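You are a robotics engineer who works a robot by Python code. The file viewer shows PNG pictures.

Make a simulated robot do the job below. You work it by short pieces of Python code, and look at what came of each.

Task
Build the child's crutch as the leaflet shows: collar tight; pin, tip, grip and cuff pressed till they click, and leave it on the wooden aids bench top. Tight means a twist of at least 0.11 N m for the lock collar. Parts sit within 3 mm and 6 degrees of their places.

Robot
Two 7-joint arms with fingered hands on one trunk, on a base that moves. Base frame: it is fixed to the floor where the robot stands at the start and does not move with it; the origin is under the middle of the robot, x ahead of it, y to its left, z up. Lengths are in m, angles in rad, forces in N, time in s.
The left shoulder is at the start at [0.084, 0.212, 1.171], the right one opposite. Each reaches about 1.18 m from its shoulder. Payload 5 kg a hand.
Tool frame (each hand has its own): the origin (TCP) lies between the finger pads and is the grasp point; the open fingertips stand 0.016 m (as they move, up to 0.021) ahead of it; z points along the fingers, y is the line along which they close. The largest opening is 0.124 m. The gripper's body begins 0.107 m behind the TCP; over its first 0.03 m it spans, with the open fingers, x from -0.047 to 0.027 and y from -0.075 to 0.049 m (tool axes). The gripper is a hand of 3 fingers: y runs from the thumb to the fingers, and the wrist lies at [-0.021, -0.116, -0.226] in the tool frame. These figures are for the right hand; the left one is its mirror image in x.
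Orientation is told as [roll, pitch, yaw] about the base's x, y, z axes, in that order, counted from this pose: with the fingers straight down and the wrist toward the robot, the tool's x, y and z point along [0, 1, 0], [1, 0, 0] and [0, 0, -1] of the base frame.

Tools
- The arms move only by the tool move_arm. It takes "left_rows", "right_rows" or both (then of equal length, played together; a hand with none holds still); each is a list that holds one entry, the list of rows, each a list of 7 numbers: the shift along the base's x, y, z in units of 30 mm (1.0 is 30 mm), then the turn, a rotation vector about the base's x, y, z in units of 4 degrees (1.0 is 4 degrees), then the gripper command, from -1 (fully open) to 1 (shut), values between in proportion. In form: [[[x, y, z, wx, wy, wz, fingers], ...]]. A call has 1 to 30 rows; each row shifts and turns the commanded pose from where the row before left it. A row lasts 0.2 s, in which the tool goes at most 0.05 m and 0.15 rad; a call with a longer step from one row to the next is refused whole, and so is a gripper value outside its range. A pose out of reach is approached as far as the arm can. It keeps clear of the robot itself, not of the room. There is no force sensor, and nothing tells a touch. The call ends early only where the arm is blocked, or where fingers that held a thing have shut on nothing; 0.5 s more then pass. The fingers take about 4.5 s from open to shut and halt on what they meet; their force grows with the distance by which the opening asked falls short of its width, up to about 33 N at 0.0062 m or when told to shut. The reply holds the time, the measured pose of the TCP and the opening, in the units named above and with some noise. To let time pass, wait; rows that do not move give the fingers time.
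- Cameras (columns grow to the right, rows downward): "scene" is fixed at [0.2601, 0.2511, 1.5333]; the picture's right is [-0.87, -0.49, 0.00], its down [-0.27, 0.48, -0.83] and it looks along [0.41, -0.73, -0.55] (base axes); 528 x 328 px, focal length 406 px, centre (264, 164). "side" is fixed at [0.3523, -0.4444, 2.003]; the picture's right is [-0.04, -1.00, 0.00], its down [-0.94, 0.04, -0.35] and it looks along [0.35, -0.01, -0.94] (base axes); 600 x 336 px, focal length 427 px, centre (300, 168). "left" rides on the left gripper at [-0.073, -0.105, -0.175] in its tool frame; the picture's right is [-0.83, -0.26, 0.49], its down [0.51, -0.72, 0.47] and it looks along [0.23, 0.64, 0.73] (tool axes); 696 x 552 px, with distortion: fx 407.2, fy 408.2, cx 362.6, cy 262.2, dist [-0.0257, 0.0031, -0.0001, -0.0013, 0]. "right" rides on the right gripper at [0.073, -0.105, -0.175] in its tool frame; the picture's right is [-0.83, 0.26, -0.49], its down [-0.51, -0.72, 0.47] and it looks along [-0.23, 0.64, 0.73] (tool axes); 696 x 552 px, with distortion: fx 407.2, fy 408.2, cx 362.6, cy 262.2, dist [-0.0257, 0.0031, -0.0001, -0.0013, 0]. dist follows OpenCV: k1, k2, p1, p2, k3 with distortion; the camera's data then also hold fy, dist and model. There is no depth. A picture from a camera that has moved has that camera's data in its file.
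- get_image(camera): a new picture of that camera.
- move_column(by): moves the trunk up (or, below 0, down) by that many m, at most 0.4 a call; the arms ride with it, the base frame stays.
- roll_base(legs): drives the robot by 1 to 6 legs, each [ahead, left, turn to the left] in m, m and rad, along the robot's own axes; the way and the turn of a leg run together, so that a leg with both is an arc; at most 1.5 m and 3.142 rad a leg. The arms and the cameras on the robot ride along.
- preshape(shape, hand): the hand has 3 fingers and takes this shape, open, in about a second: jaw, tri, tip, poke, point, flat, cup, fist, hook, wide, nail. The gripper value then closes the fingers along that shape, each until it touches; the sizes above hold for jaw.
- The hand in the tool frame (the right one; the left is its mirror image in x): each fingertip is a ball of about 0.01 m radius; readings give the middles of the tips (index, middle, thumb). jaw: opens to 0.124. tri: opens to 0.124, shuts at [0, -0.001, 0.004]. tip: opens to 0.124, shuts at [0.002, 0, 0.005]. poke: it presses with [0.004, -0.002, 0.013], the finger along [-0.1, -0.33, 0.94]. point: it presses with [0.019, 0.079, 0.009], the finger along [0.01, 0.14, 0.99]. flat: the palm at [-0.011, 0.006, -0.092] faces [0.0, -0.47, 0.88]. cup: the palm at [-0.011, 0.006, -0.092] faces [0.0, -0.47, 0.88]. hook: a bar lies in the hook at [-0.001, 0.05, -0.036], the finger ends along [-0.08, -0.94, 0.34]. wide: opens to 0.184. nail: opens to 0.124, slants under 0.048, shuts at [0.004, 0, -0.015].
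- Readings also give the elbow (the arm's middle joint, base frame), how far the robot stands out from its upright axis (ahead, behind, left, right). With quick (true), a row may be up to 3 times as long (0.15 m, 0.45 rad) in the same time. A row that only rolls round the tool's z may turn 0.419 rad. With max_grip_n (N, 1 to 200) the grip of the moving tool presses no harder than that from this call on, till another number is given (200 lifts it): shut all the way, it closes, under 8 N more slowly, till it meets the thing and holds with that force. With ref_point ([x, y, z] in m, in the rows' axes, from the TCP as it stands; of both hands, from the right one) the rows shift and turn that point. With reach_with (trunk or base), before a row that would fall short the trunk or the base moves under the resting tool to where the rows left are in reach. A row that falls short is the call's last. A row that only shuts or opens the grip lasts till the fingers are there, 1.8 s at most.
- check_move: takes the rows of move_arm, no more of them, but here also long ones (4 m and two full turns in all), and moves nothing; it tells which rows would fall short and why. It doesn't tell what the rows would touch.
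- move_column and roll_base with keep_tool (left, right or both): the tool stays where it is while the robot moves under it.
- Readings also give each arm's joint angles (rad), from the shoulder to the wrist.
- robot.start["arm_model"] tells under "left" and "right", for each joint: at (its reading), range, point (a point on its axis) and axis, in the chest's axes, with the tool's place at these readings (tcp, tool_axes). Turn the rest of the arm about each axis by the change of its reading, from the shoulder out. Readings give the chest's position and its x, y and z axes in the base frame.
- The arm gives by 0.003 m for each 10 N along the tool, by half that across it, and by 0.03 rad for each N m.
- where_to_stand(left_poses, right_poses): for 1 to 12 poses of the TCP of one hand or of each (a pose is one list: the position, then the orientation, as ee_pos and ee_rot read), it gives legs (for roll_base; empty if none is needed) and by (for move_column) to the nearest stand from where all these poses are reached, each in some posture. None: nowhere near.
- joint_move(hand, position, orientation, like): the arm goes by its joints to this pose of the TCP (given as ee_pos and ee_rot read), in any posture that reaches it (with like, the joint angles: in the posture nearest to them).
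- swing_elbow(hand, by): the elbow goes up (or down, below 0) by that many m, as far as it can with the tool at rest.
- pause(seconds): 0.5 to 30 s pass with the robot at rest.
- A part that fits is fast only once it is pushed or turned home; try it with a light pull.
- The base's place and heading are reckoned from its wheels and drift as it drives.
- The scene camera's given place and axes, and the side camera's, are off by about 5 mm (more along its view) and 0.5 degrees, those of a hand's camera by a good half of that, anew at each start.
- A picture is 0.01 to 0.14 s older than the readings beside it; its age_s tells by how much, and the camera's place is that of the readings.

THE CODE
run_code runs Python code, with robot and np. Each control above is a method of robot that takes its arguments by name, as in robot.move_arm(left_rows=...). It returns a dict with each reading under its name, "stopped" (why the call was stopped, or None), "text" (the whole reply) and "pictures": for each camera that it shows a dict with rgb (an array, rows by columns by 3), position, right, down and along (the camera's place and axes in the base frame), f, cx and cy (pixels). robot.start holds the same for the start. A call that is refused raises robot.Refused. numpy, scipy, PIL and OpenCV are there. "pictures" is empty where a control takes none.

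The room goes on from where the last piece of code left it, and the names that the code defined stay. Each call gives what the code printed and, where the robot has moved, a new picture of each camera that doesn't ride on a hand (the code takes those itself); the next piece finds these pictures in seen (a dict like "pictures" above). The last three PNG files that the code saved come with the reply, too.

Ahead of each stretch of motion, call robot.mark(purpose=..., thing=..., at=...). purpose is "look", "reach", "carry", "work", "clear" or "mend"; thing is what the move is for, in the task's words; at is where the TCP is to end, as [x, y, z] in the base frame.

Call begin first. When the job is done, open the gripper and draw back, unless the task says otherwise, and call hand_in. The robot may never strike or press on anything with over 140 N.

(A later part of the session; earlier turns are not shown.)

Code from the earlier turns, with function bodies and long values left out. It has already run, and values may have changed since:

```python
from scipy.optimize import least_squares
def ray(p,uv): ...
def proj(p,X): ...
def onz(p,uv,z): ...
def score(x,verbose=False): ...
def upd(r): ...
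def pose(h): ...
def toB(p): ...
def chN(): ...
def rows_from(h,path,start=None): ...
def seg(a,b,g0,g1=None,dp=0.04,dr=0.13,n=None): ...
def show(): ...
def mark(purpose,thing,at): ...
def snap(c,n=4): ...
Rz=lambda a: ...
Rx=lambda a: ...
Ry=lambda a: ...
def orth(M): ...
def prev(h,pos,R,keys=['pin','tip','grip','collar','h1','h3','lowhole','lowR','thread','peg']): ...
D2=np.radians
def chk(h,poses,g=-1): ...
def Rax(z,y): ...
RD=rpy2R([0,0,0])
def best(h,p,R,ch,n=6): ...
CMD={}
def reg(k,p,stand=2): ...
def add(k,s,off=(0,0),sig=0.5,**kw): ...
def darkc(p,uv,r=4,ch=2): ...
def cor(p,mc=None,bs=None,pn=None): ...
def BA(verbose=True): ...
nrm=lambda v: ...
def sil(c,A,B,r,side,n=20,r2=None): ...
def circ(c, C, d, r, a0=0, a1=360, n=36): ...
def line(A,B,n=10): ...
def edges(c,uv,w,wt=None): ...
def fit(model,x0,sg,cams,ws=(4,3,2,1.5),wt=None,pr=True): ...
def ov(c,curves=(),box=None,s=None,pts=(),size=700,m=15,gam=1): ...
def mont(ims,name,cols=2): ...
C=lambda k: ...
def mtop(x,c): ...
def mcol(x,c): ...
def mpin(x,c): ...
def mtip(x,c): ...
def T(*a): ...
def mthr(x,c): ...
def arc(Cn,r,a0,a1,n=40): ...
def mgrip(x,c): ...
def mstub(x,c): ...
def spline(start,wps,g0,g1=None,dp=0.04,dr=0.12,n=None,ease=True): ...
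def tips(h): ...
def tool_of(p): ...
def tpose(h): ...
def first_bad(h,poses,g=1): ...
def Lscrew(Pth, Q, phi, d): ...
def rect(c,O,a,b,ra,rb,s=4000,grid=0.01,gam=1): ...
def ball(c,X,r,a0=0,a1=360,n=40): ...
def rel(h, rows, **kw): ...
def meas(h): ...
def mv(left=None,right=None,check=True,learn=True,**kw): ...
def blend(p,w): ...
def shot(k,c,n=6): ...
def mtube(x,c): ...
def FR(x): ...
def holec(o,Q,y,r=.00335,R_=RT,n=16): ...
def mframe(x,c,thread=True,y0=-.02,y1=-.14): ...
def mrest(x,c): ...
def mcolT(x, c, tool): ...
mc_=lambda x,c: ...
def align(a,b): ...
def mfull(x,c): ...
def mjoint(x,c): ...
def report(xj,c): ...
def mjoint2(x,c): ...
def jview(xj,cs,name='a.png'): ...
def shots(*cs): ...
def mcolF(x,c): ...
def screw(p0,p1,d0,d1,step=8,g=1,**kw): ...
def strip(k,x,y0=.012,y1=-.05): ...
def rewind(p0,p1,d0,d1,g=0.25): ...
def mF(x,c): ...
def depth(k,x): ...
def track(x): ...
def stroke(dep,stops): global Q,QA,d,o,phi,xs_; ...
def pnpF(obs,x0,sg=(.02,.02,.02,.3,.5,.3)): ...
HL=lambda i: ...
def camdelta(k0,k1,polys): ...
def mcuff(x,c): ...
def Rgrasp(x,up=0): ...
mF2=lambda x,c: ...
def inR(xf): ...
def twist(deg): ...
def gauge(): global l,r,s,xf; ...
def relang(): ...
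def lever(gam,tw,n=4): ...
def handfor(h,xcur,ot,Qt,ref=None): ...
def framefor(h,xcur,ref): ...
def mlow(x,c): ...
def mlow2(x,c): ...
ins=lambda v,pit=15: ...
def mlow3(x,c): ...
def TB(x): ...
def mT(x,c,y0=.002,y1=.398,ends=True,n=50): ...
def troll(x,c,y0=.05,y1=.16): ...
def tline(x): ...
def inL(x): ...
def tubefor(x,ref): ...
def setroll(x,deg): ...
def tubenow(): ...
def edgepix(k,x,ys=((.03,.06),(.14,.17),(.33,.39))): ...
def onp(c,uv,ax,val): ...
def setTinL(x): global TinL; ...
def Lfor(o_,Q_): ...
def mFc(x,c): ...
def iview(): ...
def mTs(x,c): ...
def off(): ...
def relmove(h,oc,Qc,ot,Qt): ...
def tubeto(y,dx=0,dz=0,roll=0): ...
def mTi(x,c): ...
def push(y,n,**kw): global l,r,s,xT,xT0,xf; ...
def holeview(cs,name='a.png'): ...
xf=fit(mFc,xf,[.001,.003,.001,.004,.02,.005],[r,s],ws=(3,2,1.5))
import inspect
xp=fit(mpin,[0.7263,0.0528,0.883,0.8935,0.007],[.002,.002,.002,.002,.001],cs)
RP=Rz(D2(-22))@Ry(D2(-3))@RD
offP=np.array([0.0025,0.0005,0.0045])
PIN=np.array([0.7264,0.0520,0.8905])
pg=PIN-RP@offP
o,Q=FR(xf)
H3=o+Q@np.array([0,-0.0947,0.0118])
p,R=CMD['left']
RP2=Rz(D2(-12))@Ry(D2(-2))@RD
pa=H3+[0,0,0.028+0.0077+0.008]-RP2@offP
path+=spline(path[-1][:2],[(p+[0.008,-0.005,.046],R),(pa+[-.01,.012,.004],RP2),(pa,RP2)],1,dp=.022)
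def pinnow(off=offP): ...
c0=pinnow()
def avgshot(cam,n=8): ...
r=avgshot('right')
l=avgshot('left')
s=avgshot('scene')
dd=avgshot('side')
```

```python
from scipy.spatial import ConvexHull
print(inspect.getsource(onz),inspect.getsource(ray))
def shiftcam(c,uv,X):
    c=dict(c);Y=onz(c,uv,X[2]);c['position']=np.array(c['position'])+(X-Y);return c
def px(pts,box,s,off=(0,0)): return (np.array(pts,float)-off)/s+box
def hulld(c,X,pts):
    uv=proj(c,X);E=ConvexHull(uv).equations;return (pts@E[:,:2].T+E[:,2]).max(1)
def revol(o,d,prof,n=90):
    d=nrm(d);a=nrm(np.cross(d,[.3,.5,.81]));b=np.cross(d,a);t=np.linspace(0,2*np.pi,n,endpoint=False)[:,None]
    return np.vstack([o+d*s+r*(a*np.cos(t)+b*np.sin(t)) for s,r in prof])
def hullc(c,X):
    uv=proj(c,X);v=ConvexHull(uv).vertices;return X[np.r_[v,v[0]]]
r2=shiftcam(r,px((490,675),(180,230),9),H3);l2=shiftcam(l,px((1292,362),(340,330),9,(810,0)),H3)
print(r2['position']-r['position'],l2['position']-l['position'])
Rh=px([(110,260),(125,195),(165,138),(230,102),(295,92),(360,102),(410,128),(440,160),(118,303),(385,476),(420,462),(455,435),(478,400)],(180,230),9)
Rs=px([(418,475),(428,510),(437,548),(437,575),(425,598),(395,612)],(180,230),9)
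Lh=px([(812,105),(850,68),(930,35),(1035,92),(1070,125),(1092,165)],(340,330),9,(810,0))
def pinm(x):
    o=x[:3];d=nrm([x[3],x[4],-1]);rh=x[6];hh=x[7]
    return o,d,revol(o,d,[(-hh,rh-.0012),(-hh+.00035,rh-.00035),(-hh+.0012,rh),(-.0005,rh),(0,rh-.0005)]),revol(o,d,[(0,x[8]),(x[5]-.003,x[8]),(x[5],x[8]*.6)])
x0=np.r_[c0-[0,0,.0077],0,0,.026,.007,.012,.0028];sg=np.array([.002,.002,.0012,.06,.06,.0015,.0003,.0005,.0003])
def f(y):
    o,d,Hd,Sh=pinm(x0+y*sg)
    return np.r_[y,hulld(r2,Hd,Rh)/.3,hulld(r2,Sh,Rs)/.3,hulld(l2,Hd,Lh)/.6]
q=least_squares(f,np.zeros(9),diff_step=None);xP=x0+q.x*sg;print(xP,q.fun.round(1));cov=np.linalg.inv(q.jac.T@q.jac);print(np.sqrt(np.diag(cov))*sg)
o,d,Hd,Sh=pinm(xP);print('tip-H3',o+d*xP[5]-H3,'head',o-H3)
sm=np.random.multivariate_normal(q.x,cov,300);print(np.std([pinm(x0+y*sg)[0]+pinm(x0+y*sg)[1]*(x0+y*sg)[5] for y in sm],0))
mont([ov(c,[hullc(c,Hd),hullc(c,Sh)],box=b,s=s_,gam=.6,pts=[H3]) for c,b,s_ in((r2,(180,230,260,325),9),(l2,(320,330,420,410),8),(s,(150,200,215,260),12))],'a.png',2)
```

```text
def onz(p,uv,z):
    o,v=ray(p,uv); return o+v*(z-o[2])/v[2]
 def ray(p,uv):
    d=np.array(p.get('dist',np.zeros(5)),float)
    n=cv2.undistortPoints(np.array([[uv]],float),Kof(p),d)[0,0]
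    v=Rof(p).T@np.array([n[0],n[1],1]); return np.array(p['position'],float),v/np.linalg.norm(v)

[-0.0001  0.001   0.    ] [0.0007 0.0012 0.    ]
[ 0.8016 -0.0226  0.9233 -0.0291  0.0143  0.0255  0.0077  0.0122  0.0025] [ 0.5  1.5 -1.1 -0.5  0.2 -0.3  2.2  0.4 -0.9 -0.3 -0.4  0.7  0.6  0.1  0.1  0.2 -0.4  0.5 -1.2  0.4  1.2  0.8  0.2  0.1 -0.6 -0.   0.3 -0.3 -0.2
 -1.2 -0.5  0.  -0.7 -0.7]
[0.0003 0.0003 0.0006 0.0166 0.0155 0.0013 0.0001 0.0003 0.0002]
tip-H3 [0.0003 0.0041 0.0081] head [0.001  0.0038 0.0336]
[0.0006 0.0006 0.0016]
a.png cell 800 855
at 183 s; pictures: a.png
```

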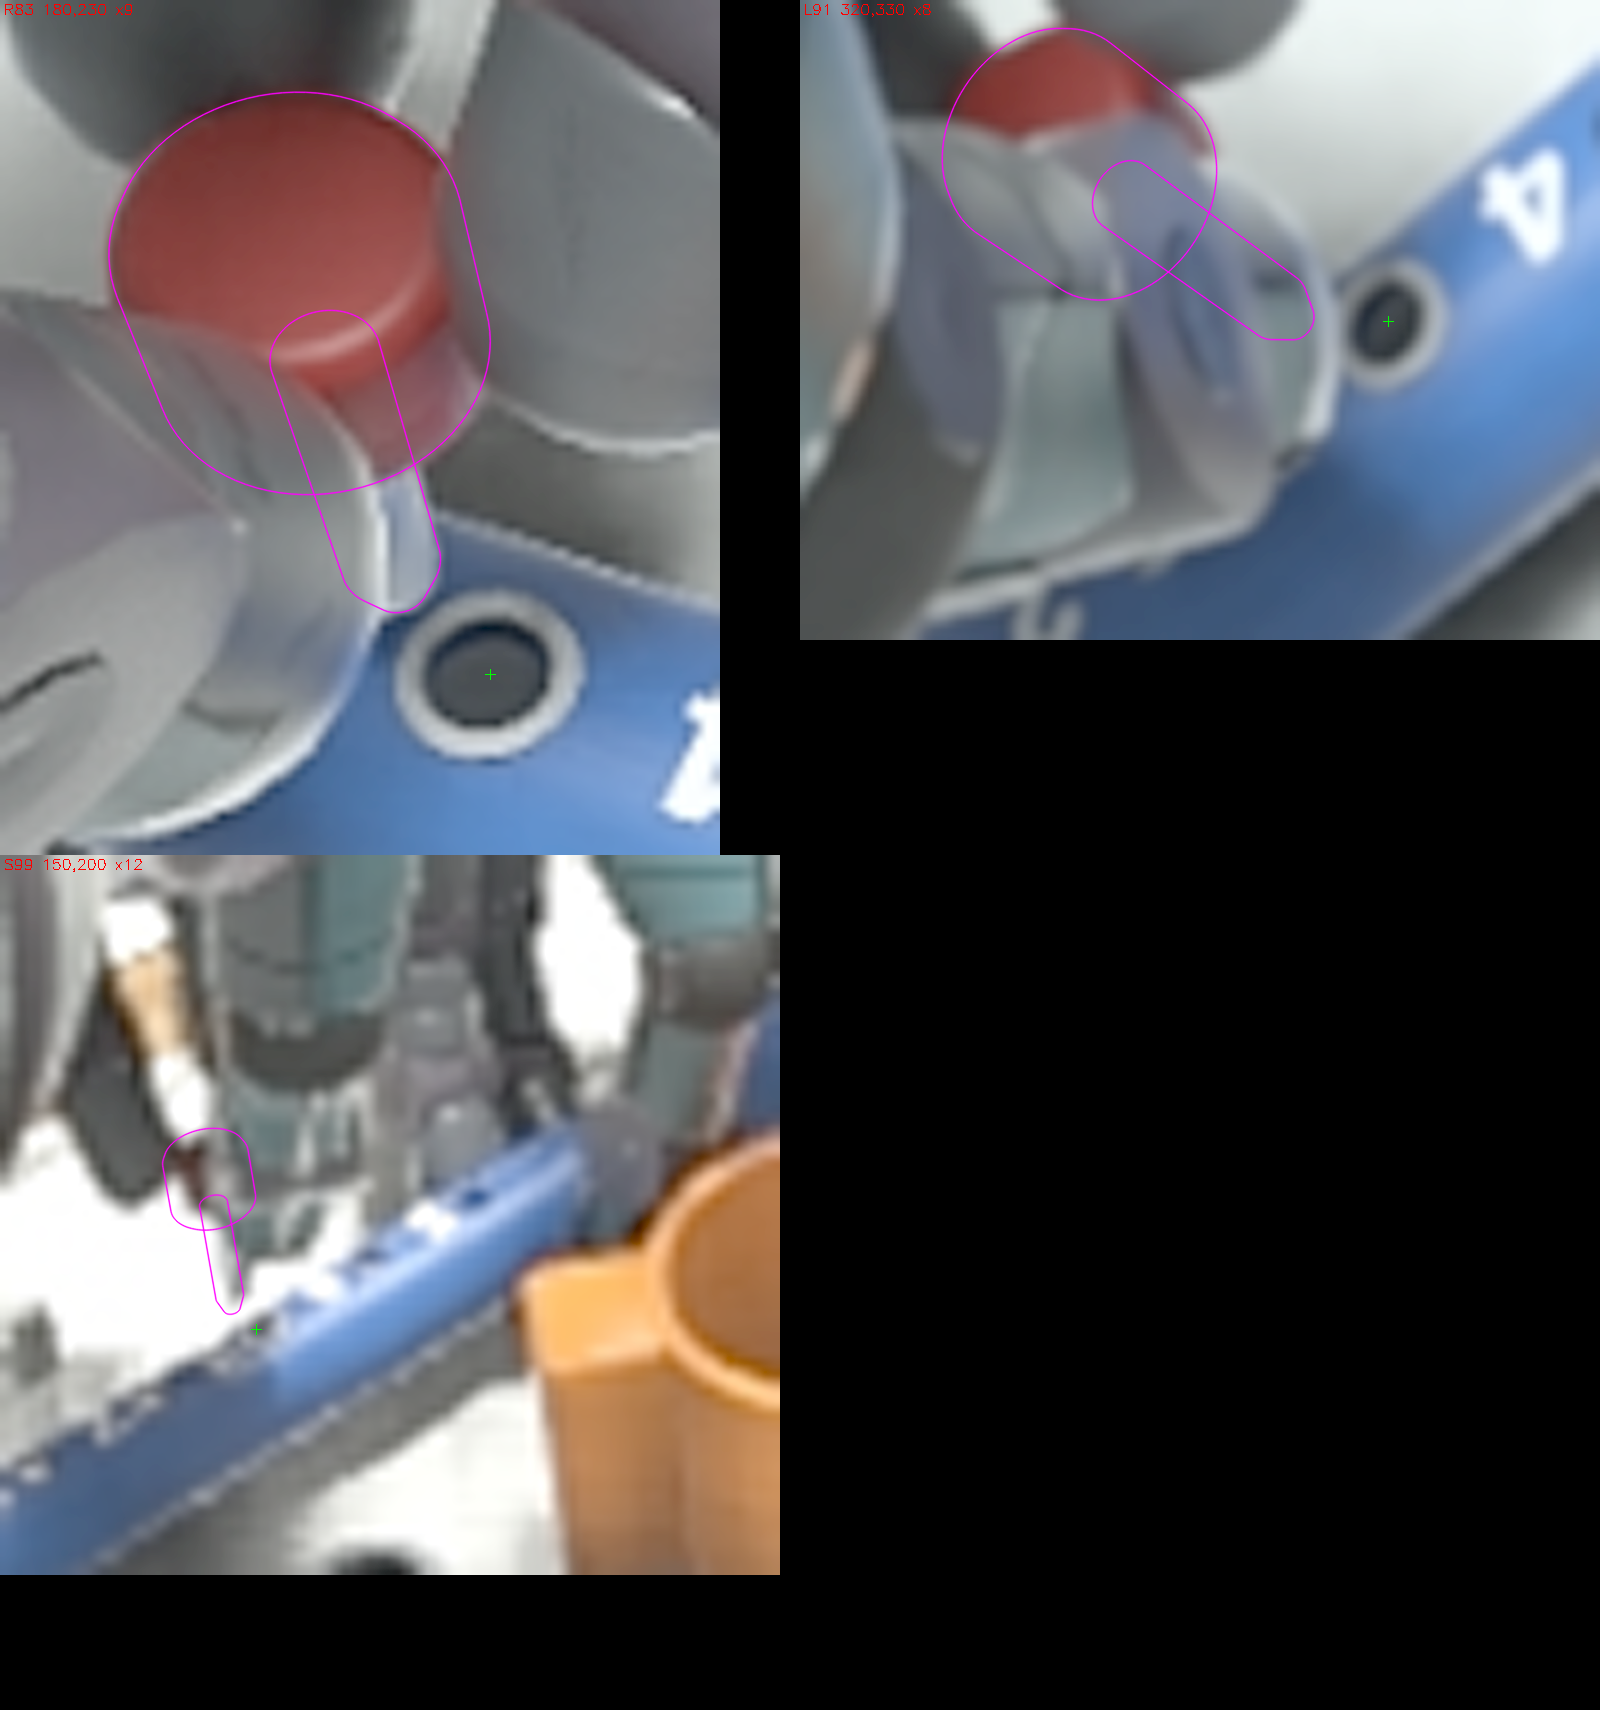

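```python
x0[6]=.0078;sg[6]=.0005
q=least_squares(f,np.zeros(9));xP=x0+q.x*sg;print(xP);o,d,Hd,Sh=pinm(xP);e=o+d*xP[5]-H3;print(e)
p,R=CMD['left'];t=p-e+[0,0,.002]
mark('work','pin',t-[0,0,.027])
mv(spline((p,R),[(t+[0,0,.002],R),(t,R)],1,n=3),None,learn=False)
r=avgshot('right',4);l=avgshot('left',4)
xP2=xP.copy();xP2[:3]+=t-p;o,d,Hd,Sh=pinm(xP2)
r3=dict(r2);r3['rgb']=r['rgb']
mont([ov(r3,box=(190,240,270,325),s=9,gam=.6),ov(l,box=(320,330,420,410),s=9,gam=.6),ov(r3,[hullc(r3,Hd),hullc(r3,Sh)],box=(190,240,270,325),s=9,gam=.6,pts=[H3])],'a.png',2)
```

```text
[ 0.8018 -0.0225  0.9231 -0.0274  0.0166  0.0258  0.0077  0.0121  0.0025]
[0.0004 0.0043 0.0076]
left err mm [-0.2 -0.1  0.5] deg [ 0.14 -0.18 -0.16] w 0.0061 [[-0.0091, 0.0105, 0.004], [0.0154, 0.0112, 0.0034], [0.0006, -0.0146, 0.0041]]
a.png cell 900 765
at 184 s; pictures: scene, side, a.png
```

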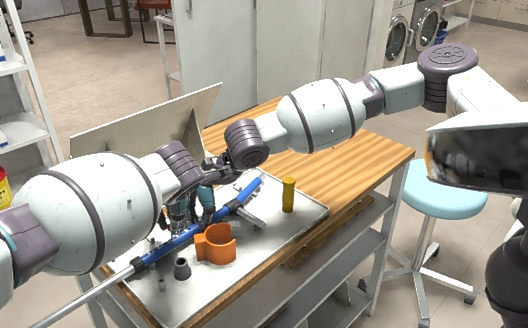

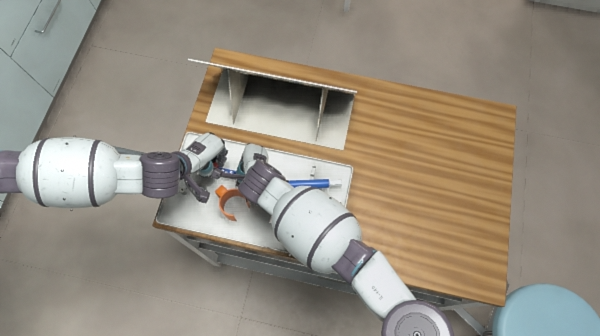

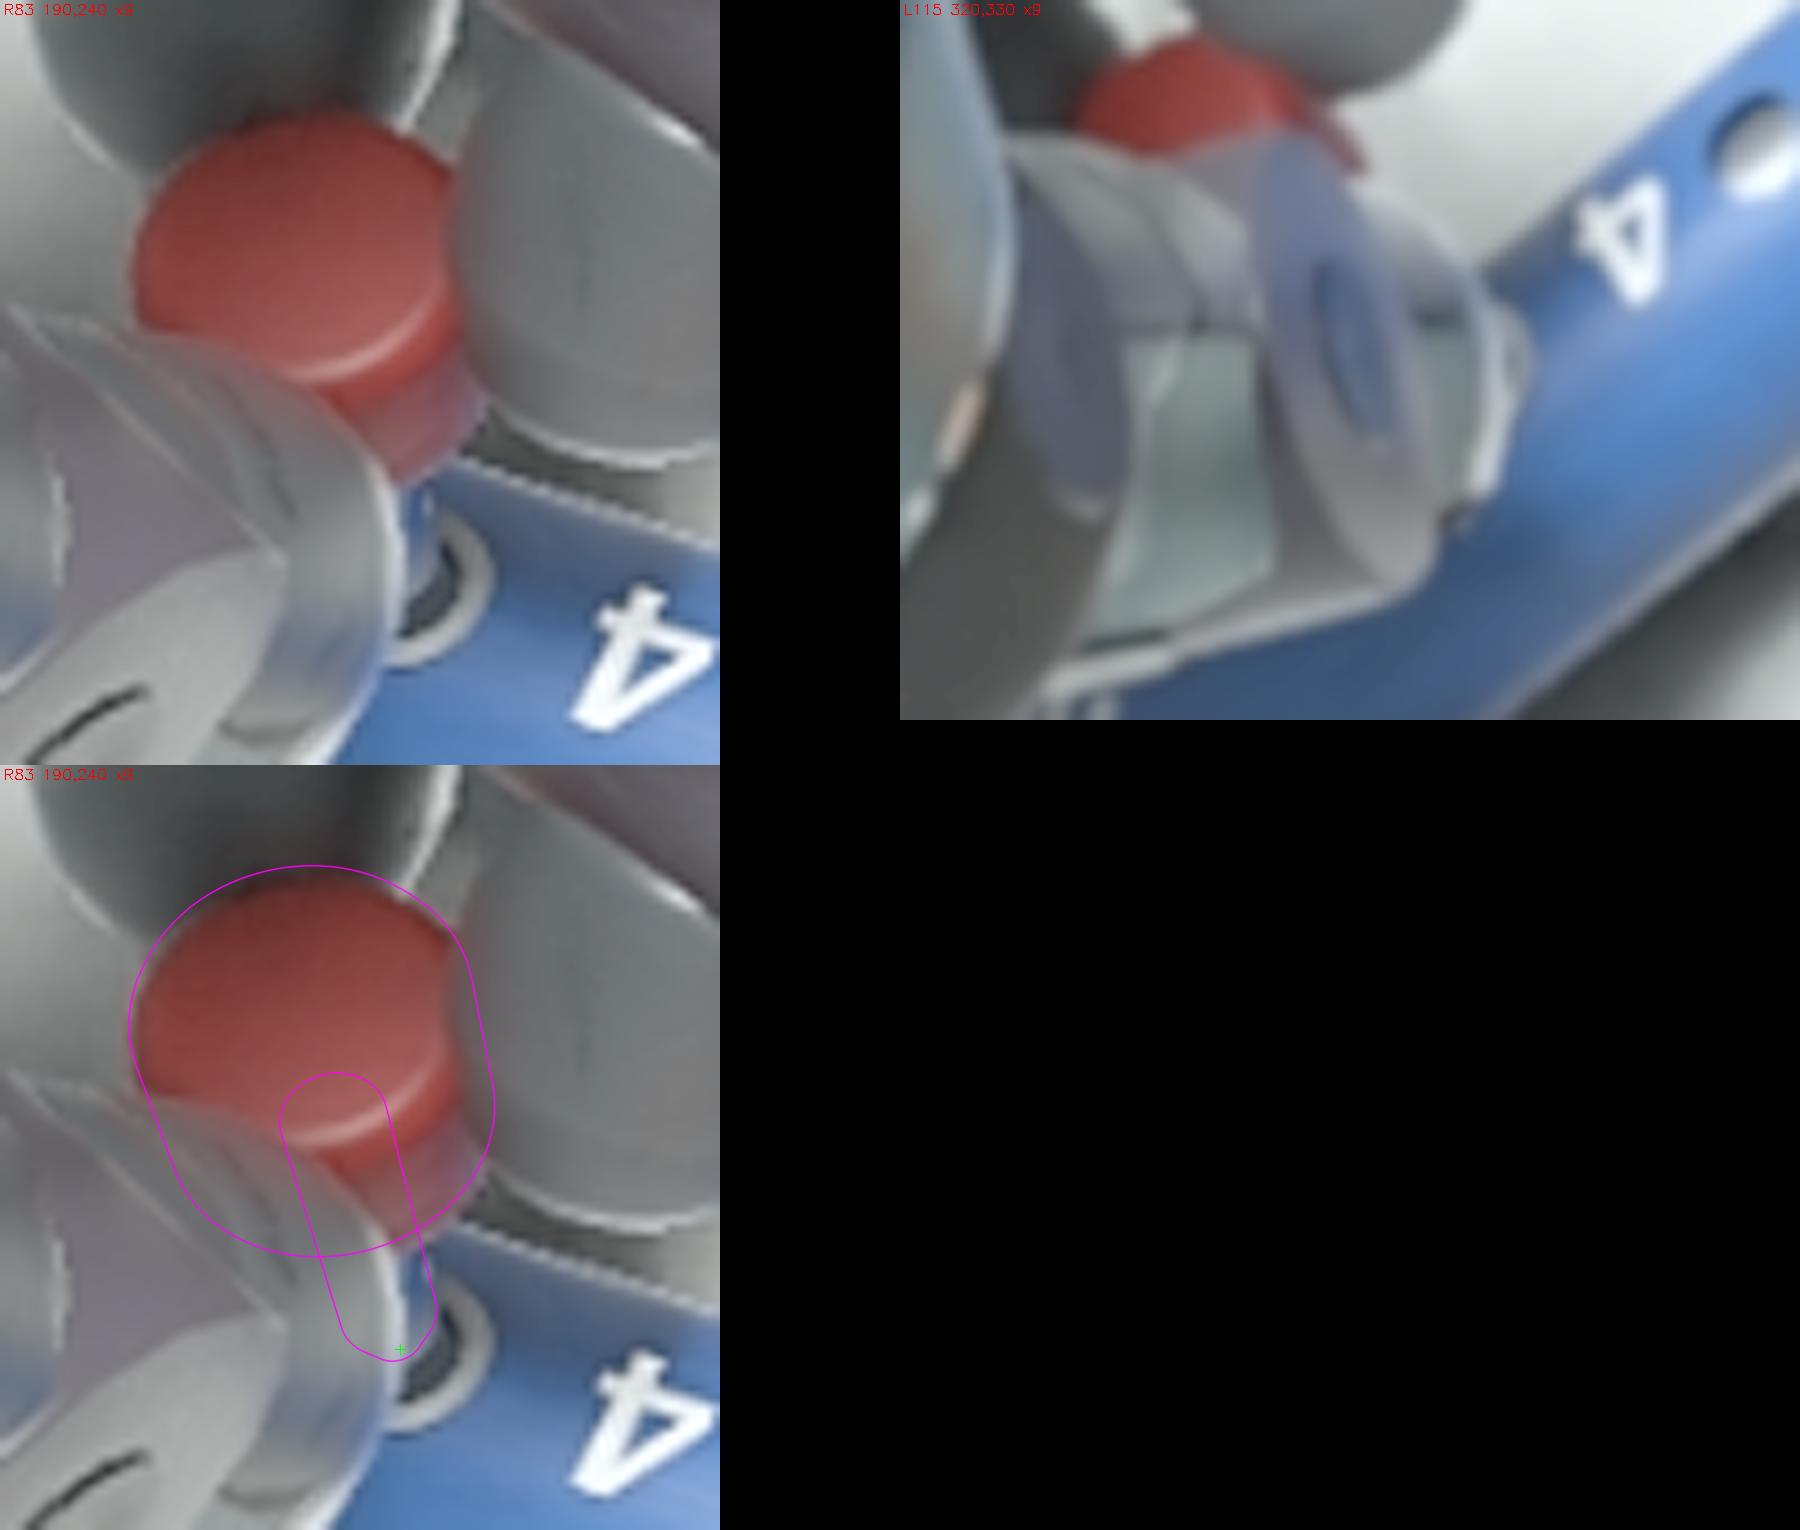

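```python
dh=nrm([-0.02,-0.003,-1]);xP=xP2.copy();pP=CMD['left'][0].copy()
def pinstep(dz,n,**kw):
    global r,l
    p,R=CMD['left'];t=p+dh*dz
    mv(seg((p,R),(t,R),1,n=n),None,learn=False,**kw)
    r=avgshot('right',3);l=avgshot('left',3)
    x=xP.copy();x[:3]+=t-pP;o,d,Hd,Sh=pinm(x);print('head above seat (cmd)',o-H3)
    r3=dict(r2);r3['rgb']=r['rgb']
    mont([ov(r3,[hullc(r3,Hd)],box=(190,245,270,330),s=9,gam=.6,pts=[H3]),ov(l,box=(320,330,420,410),s=9,gam=.6)],'a.png',2)
pinstep(.011,4)
```

```text
left err mm [ 0.1 -0.3  0.5] deg [ 0.12 -0.18 -0.18] w 0.0061 [[-0.0091, 0.0105, 0.004], [0.0154, 0.0112, 0.0034], [0.0006, -0.0146, 0.0041]]
head above seat (cmd) [ 0.0005 -0.0005  0.0168]
a.png cell 900 765
at 185 s; pictures: scene, side, a.png
```

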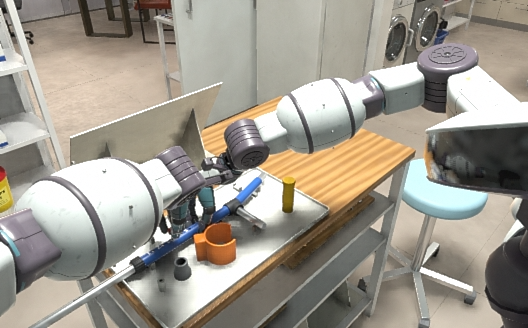

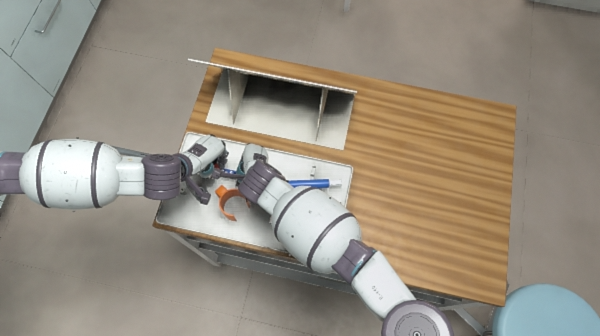

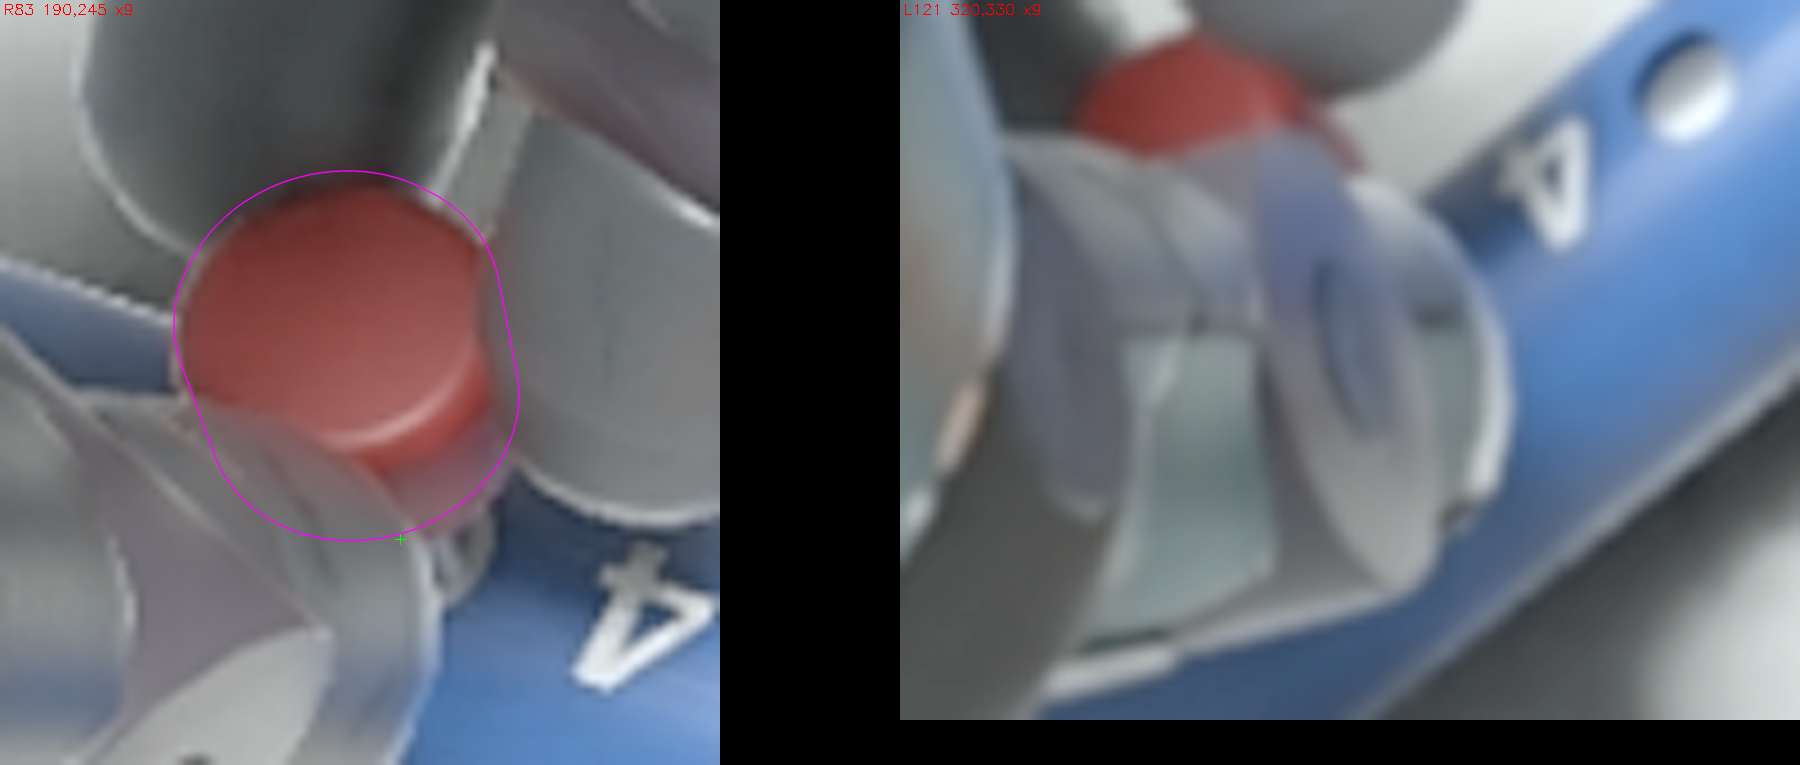

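```python
pinstep(.0135,5,max_grip_n=20)
print(tips('left'))
```

```text
left err mm [0.1 0.1 1.9] deg [ 0.08 -0.28 -0.15] w 0.0047 [[-0.0087, 0.0085, 0.0046], [0.0164, 0.0103, 0.0036], [-0.0002, -0.013, 0.0033]]
head above seat (cmd) [ 0.0002 -0.0005  0.0033]
a.png cell 900 765
[array([ 0.8053, -0.0432,  0.9044]), array([ 0.8123, -0.019 ,  0.9056]), array([ 0.7861, -0.0303,  0.9049])]
at 187 s; pictures: scene, side, a.png
```

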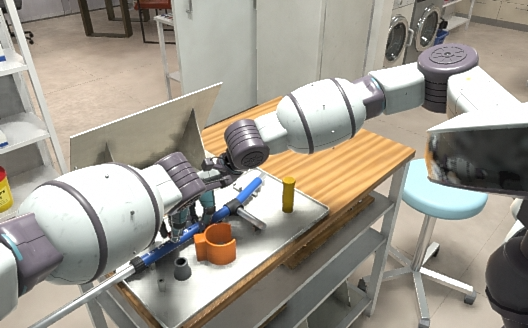

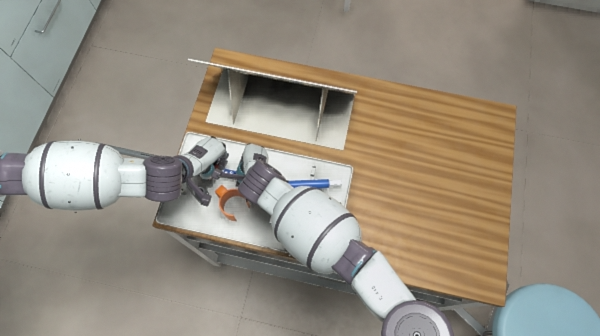

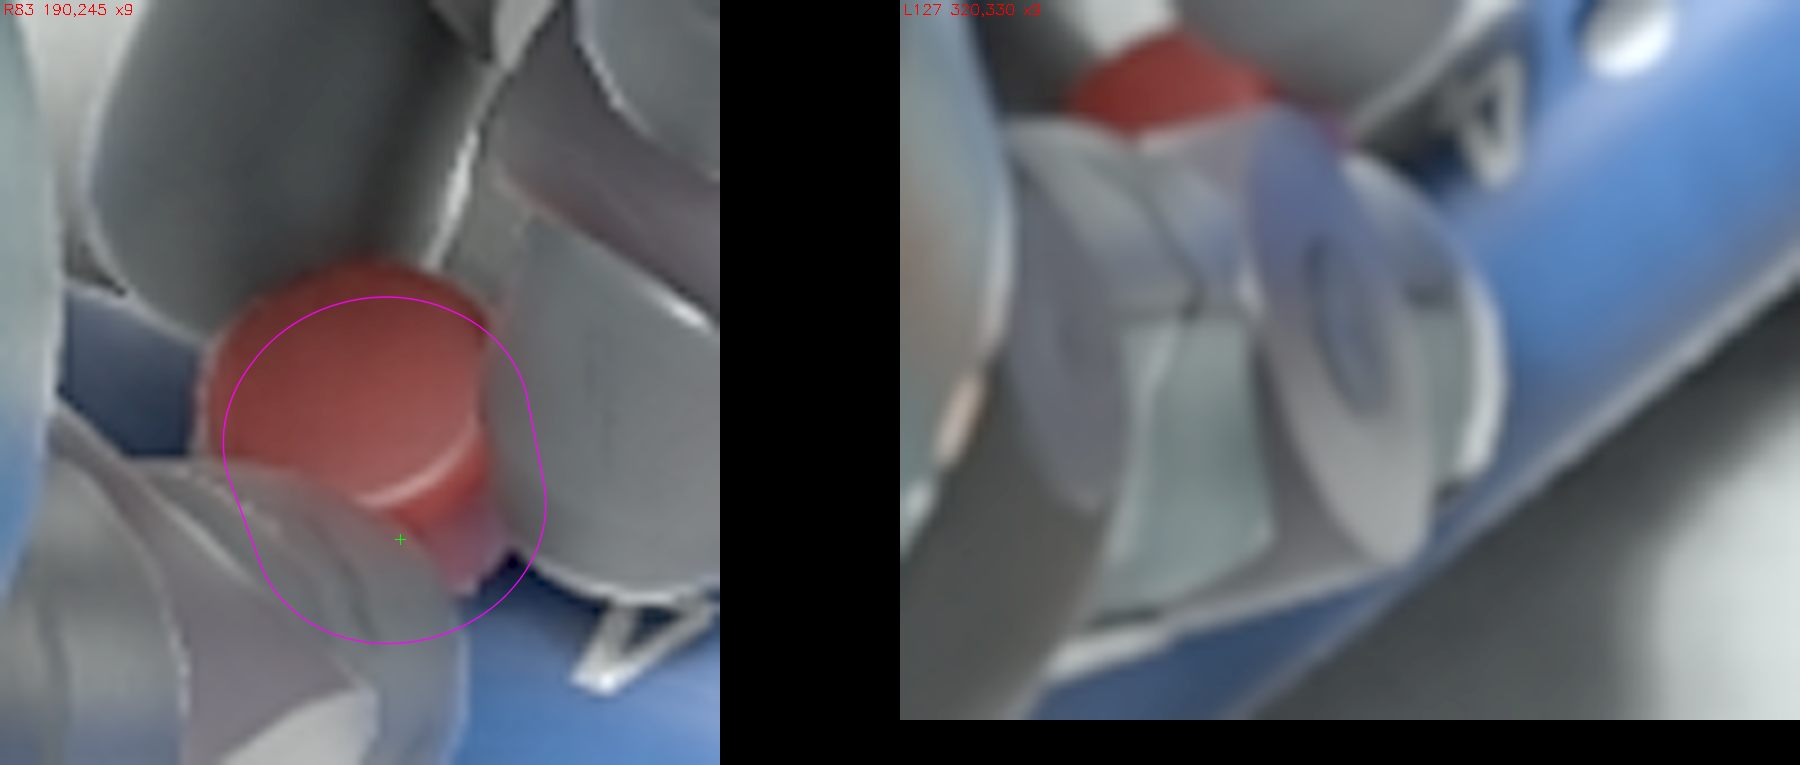

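```python
r=avgshot('right',6);l=avgshot('left',6);s=avgshot('scene',4)
r3=dict(r2);r3['rgb']=r['rgb']
o,Q=FR(xf);H4=H3-Q[:,1]*.025;H5=H3-Q[:,1]*.05
mont([ov(r3,box=(195,260,305,335),s=9,gam=.6,pts=[H3,H4,H5]),ov(l,box=(325,310,425,385),s=9,gam=.6,pts=[H3,H4,H5]),ov(r2,box=(195,260,305,335),s=9,gam=.6,pts=[H3,H4,H5]),ov(l2,box=(325,310,435,385),s=9,gam=.6,pts=[H3,H4,H5])],'a.png',2)
show()
```

```text
a.png cell 990 675
t 186.7 stopped None base [0.0204, -0.0288, -0.265] chest [0.0856, -0.0455, 1.1828]
left [ 0.7987 -0.0328  0.9087] [  0.2  -2.2 -12.2] w 0.0047 q [2.321, 0.564, -1.899, 1.894, 0.967, -1.063, 1.351] elb [0.5298 0.4165 1.2433]
right [ 0.8023 -0.0966  0.8804] [20.2 10.1 -0.1] w 0.0207 q [-0.846, 2.379, 1.199, 1.831, 1.265, -0.817, 1.365] elb [ 0.4761 -0.5408  1.2184]
at 187 s; pictures: a.png
```

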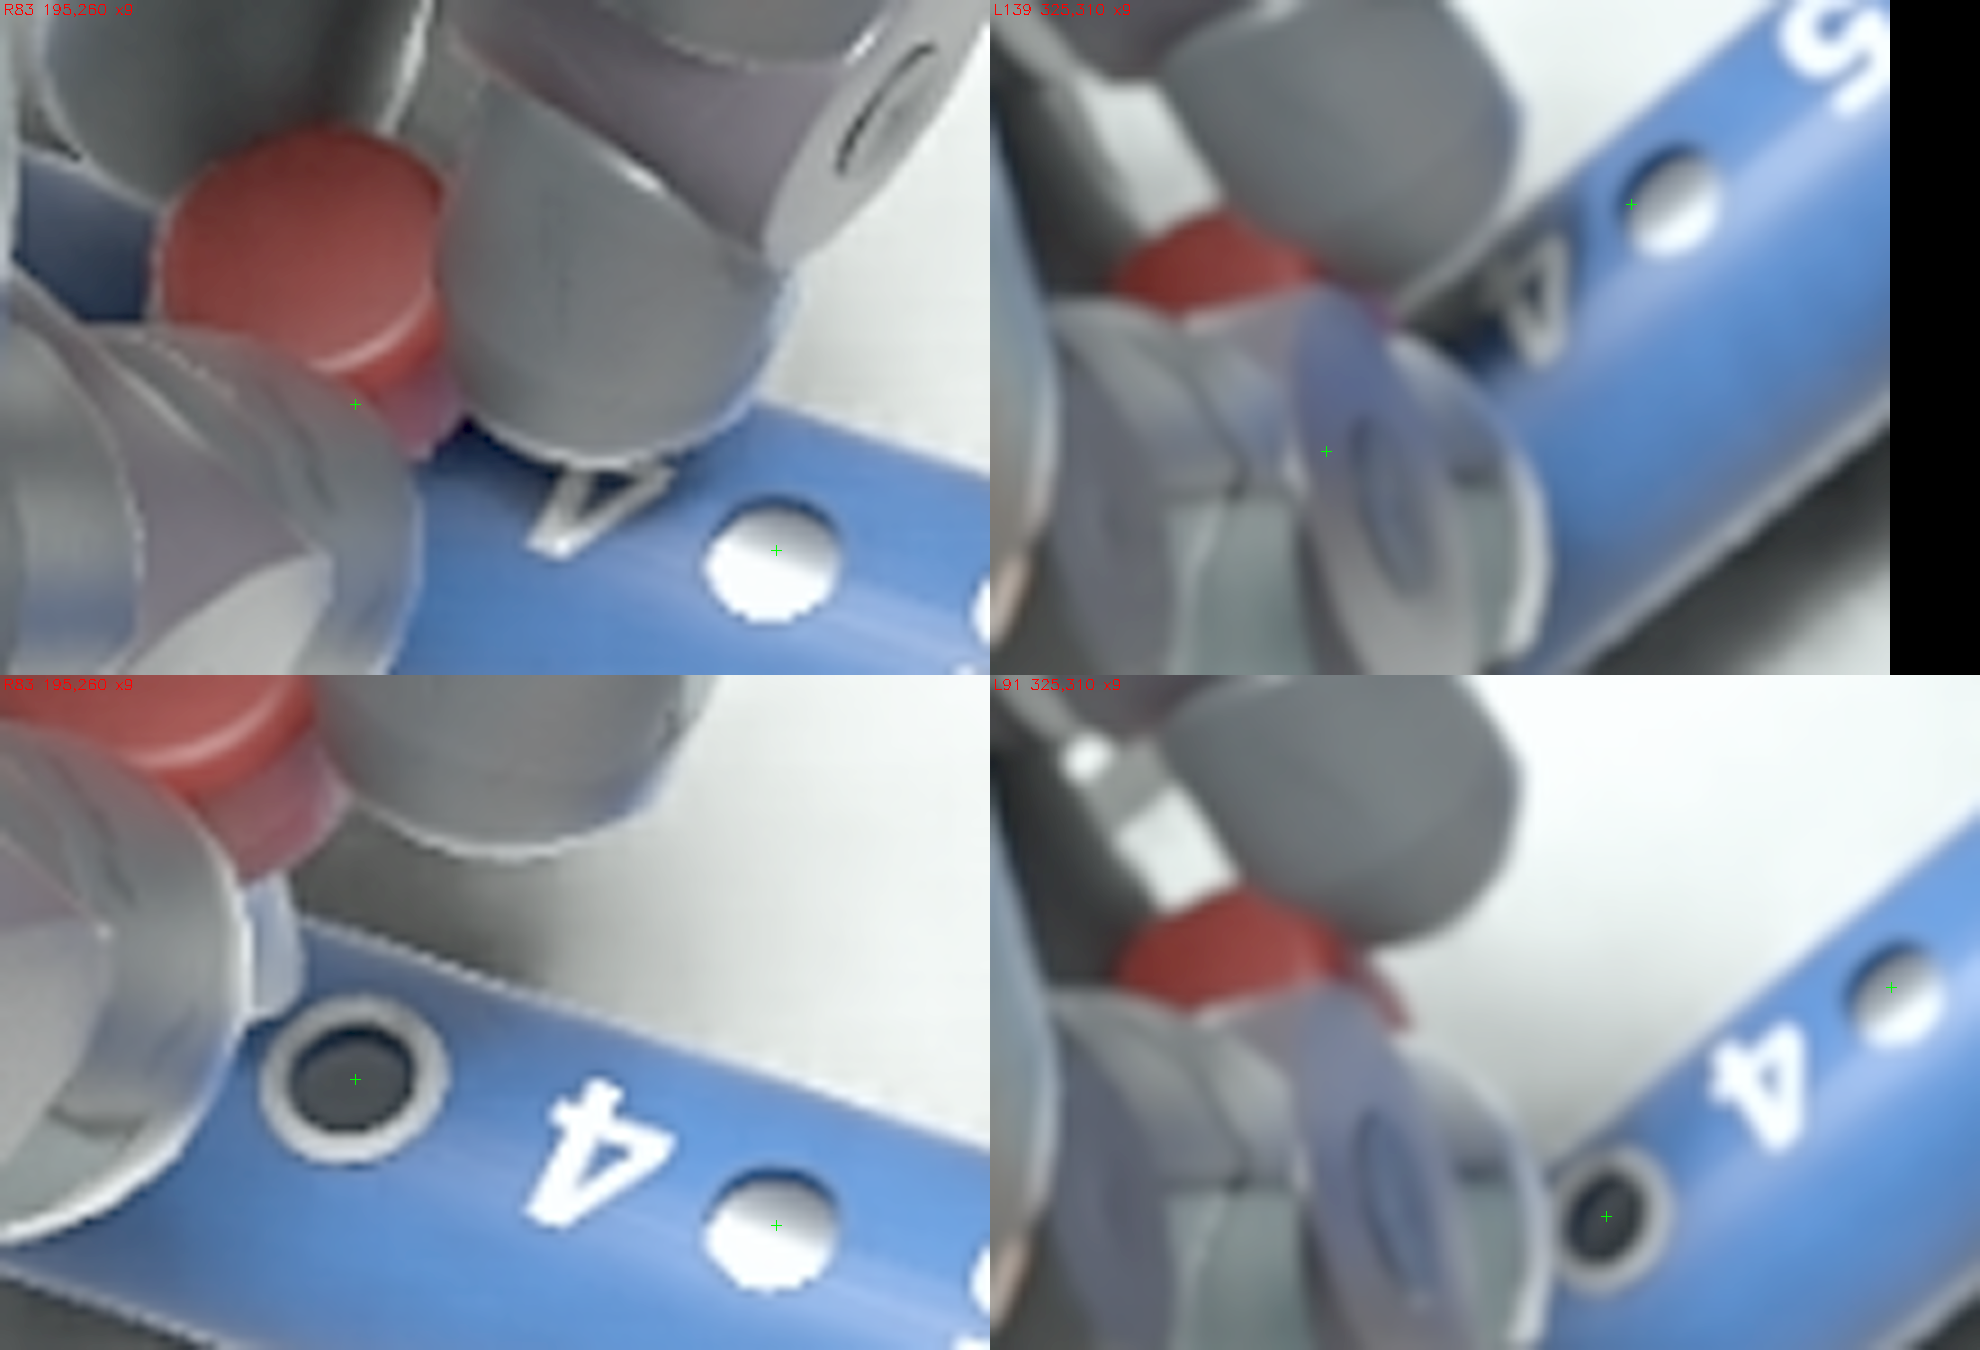

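```python
h4=onz(l2,px((1893,993),(325,310),9,(990,675)),H3[2])
l3=shiftcam(l,px((1668,200),(325,310),9,(990,0)),h4);print(l3['position']-l['position'])
Rh=px([(150,285),(158,232),(180,195),(330,122),(380,133),(420,160),(422,458),(450,428)],(195,260),9)
Lh=px([(1115,283),(1160,238),(1218,210),(1370,297),(1395,325)],(325,310),9,(990,0))
pl=meas('left')[0];pred=xP[:3]+(pl-pP)+[0,0,.001];print(pred-H3)
def headfit(Rh,Lh,cr,cl,pred,sz=.0015):
    def mk(y): 
        x=xP.copy();x[:3]=pred+y[:3]*[.002,.002,sz];x[3:5]+=y[3:]*.03;return x
    def f(y):
        o,d,Hd,Sh=pinm(mk(y));return np.r_[y,hulld(cr,Hd,Rh)/.4,hulld(cl,Hd,Lh)/.7]
    q=least_squares(f,np.zeros(5));x=mk(q.x);print(x[:3]-H3,x[3:5],q.fun.round(1),np.sqrt(np.diag(np.linalg.inv(q.jac.T@q.jac))));return x
x=headfit(Rh,Lh,r3,l3,pred)
```

```text
[0.0011 0.0022 0.    ]
[ 0.0003 -0.0004  0.0062]
[-0.0003 -0.0004  0.008 ] [-0.0456 -0.0059] [-0.3  0.   1.2 -0.6 -0.8  0.7  0.4 -0.1  1.   0.9 -0.2  1.8  0.5  0.3 -0.4  0.1 -0.8 -0.4] [0.1891 0.1112 0.4118 0.9201 0.7857]
at 187 s; pictures: none, as the robot has not moved
```

```python
lprev=l;rprev=r
p,R=CMD['left'];mv([(p,R,1)],None,learn=False,max_grip_n=30)
pinstep(.004,3)
print(tips('left'))
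```

```text
left err mm [0.  0.  1.8] deg [ 0.08 -0.26 -0.15] w 0.0038 [[-0.0079, 0.0096, 0.0028], [0.0164, 0.0103, 0.0036], [-0.0002, -0.013, 0.0033]]
left err mm [-1.  -0.4  3.3] deg [ 0.07 -0.32 -0.12] w 0.0033 [[-0.0077, 0.0092, 0.0045], [0.0169, 0.0098, 0.0037], [0.0001, -0.0125, 0.0034]]
head above seat (cmd) [ 0.0001 -0.0005 -0.0007]
a.png cell 900 765
[array([ 0.8049, -0.0421,  0.9023]), array([ 0.8107, -0.0182,  0.9032]), array([ 0.7853, -0.03  ,  0.9025])]
at 188 s; pictures: scene, side, a.png
```

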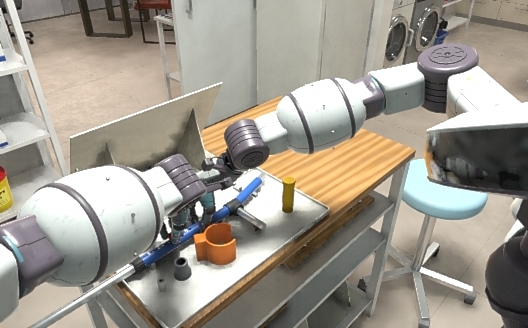

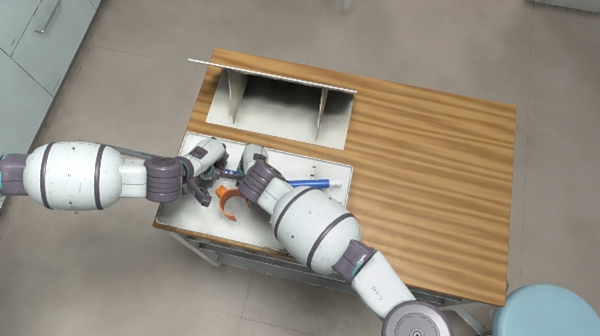

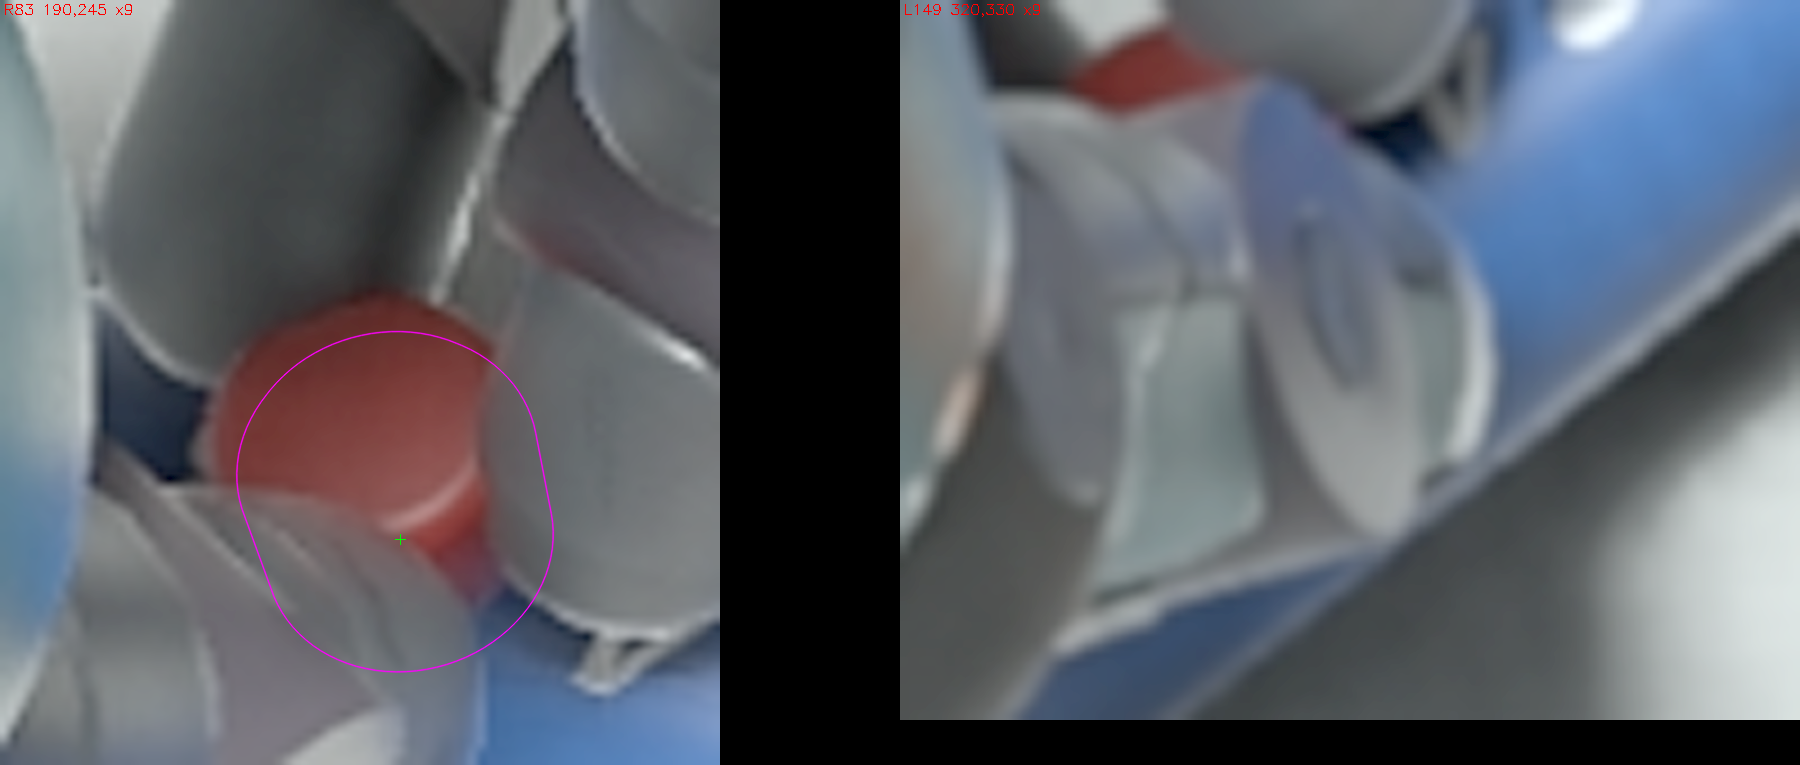

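```python
pinstep(.0055,3)
print(tips('left'))
```

```text
left err mm [-0.5 -1.4  6.7] deg [-0.08 -0.5  -0.16] w 0.0031 [[-0.0082, 0.0089, 0.0034], [0.0169, 0.0098, 0.0037], [-0.0001, -0.0134, 0.0025]]
head above seat (cmd) [ 0.     -0.0005 -0.0062]
a.png cell 900 765
[array([ 0.8046, -0.0442,  0.9019]), array([ 0.8108, -0.0199,  0.9016]), array([ 0.7845, -0.0316,  0.9018])]
at 189 s; pictures: scene, side, a.png
```

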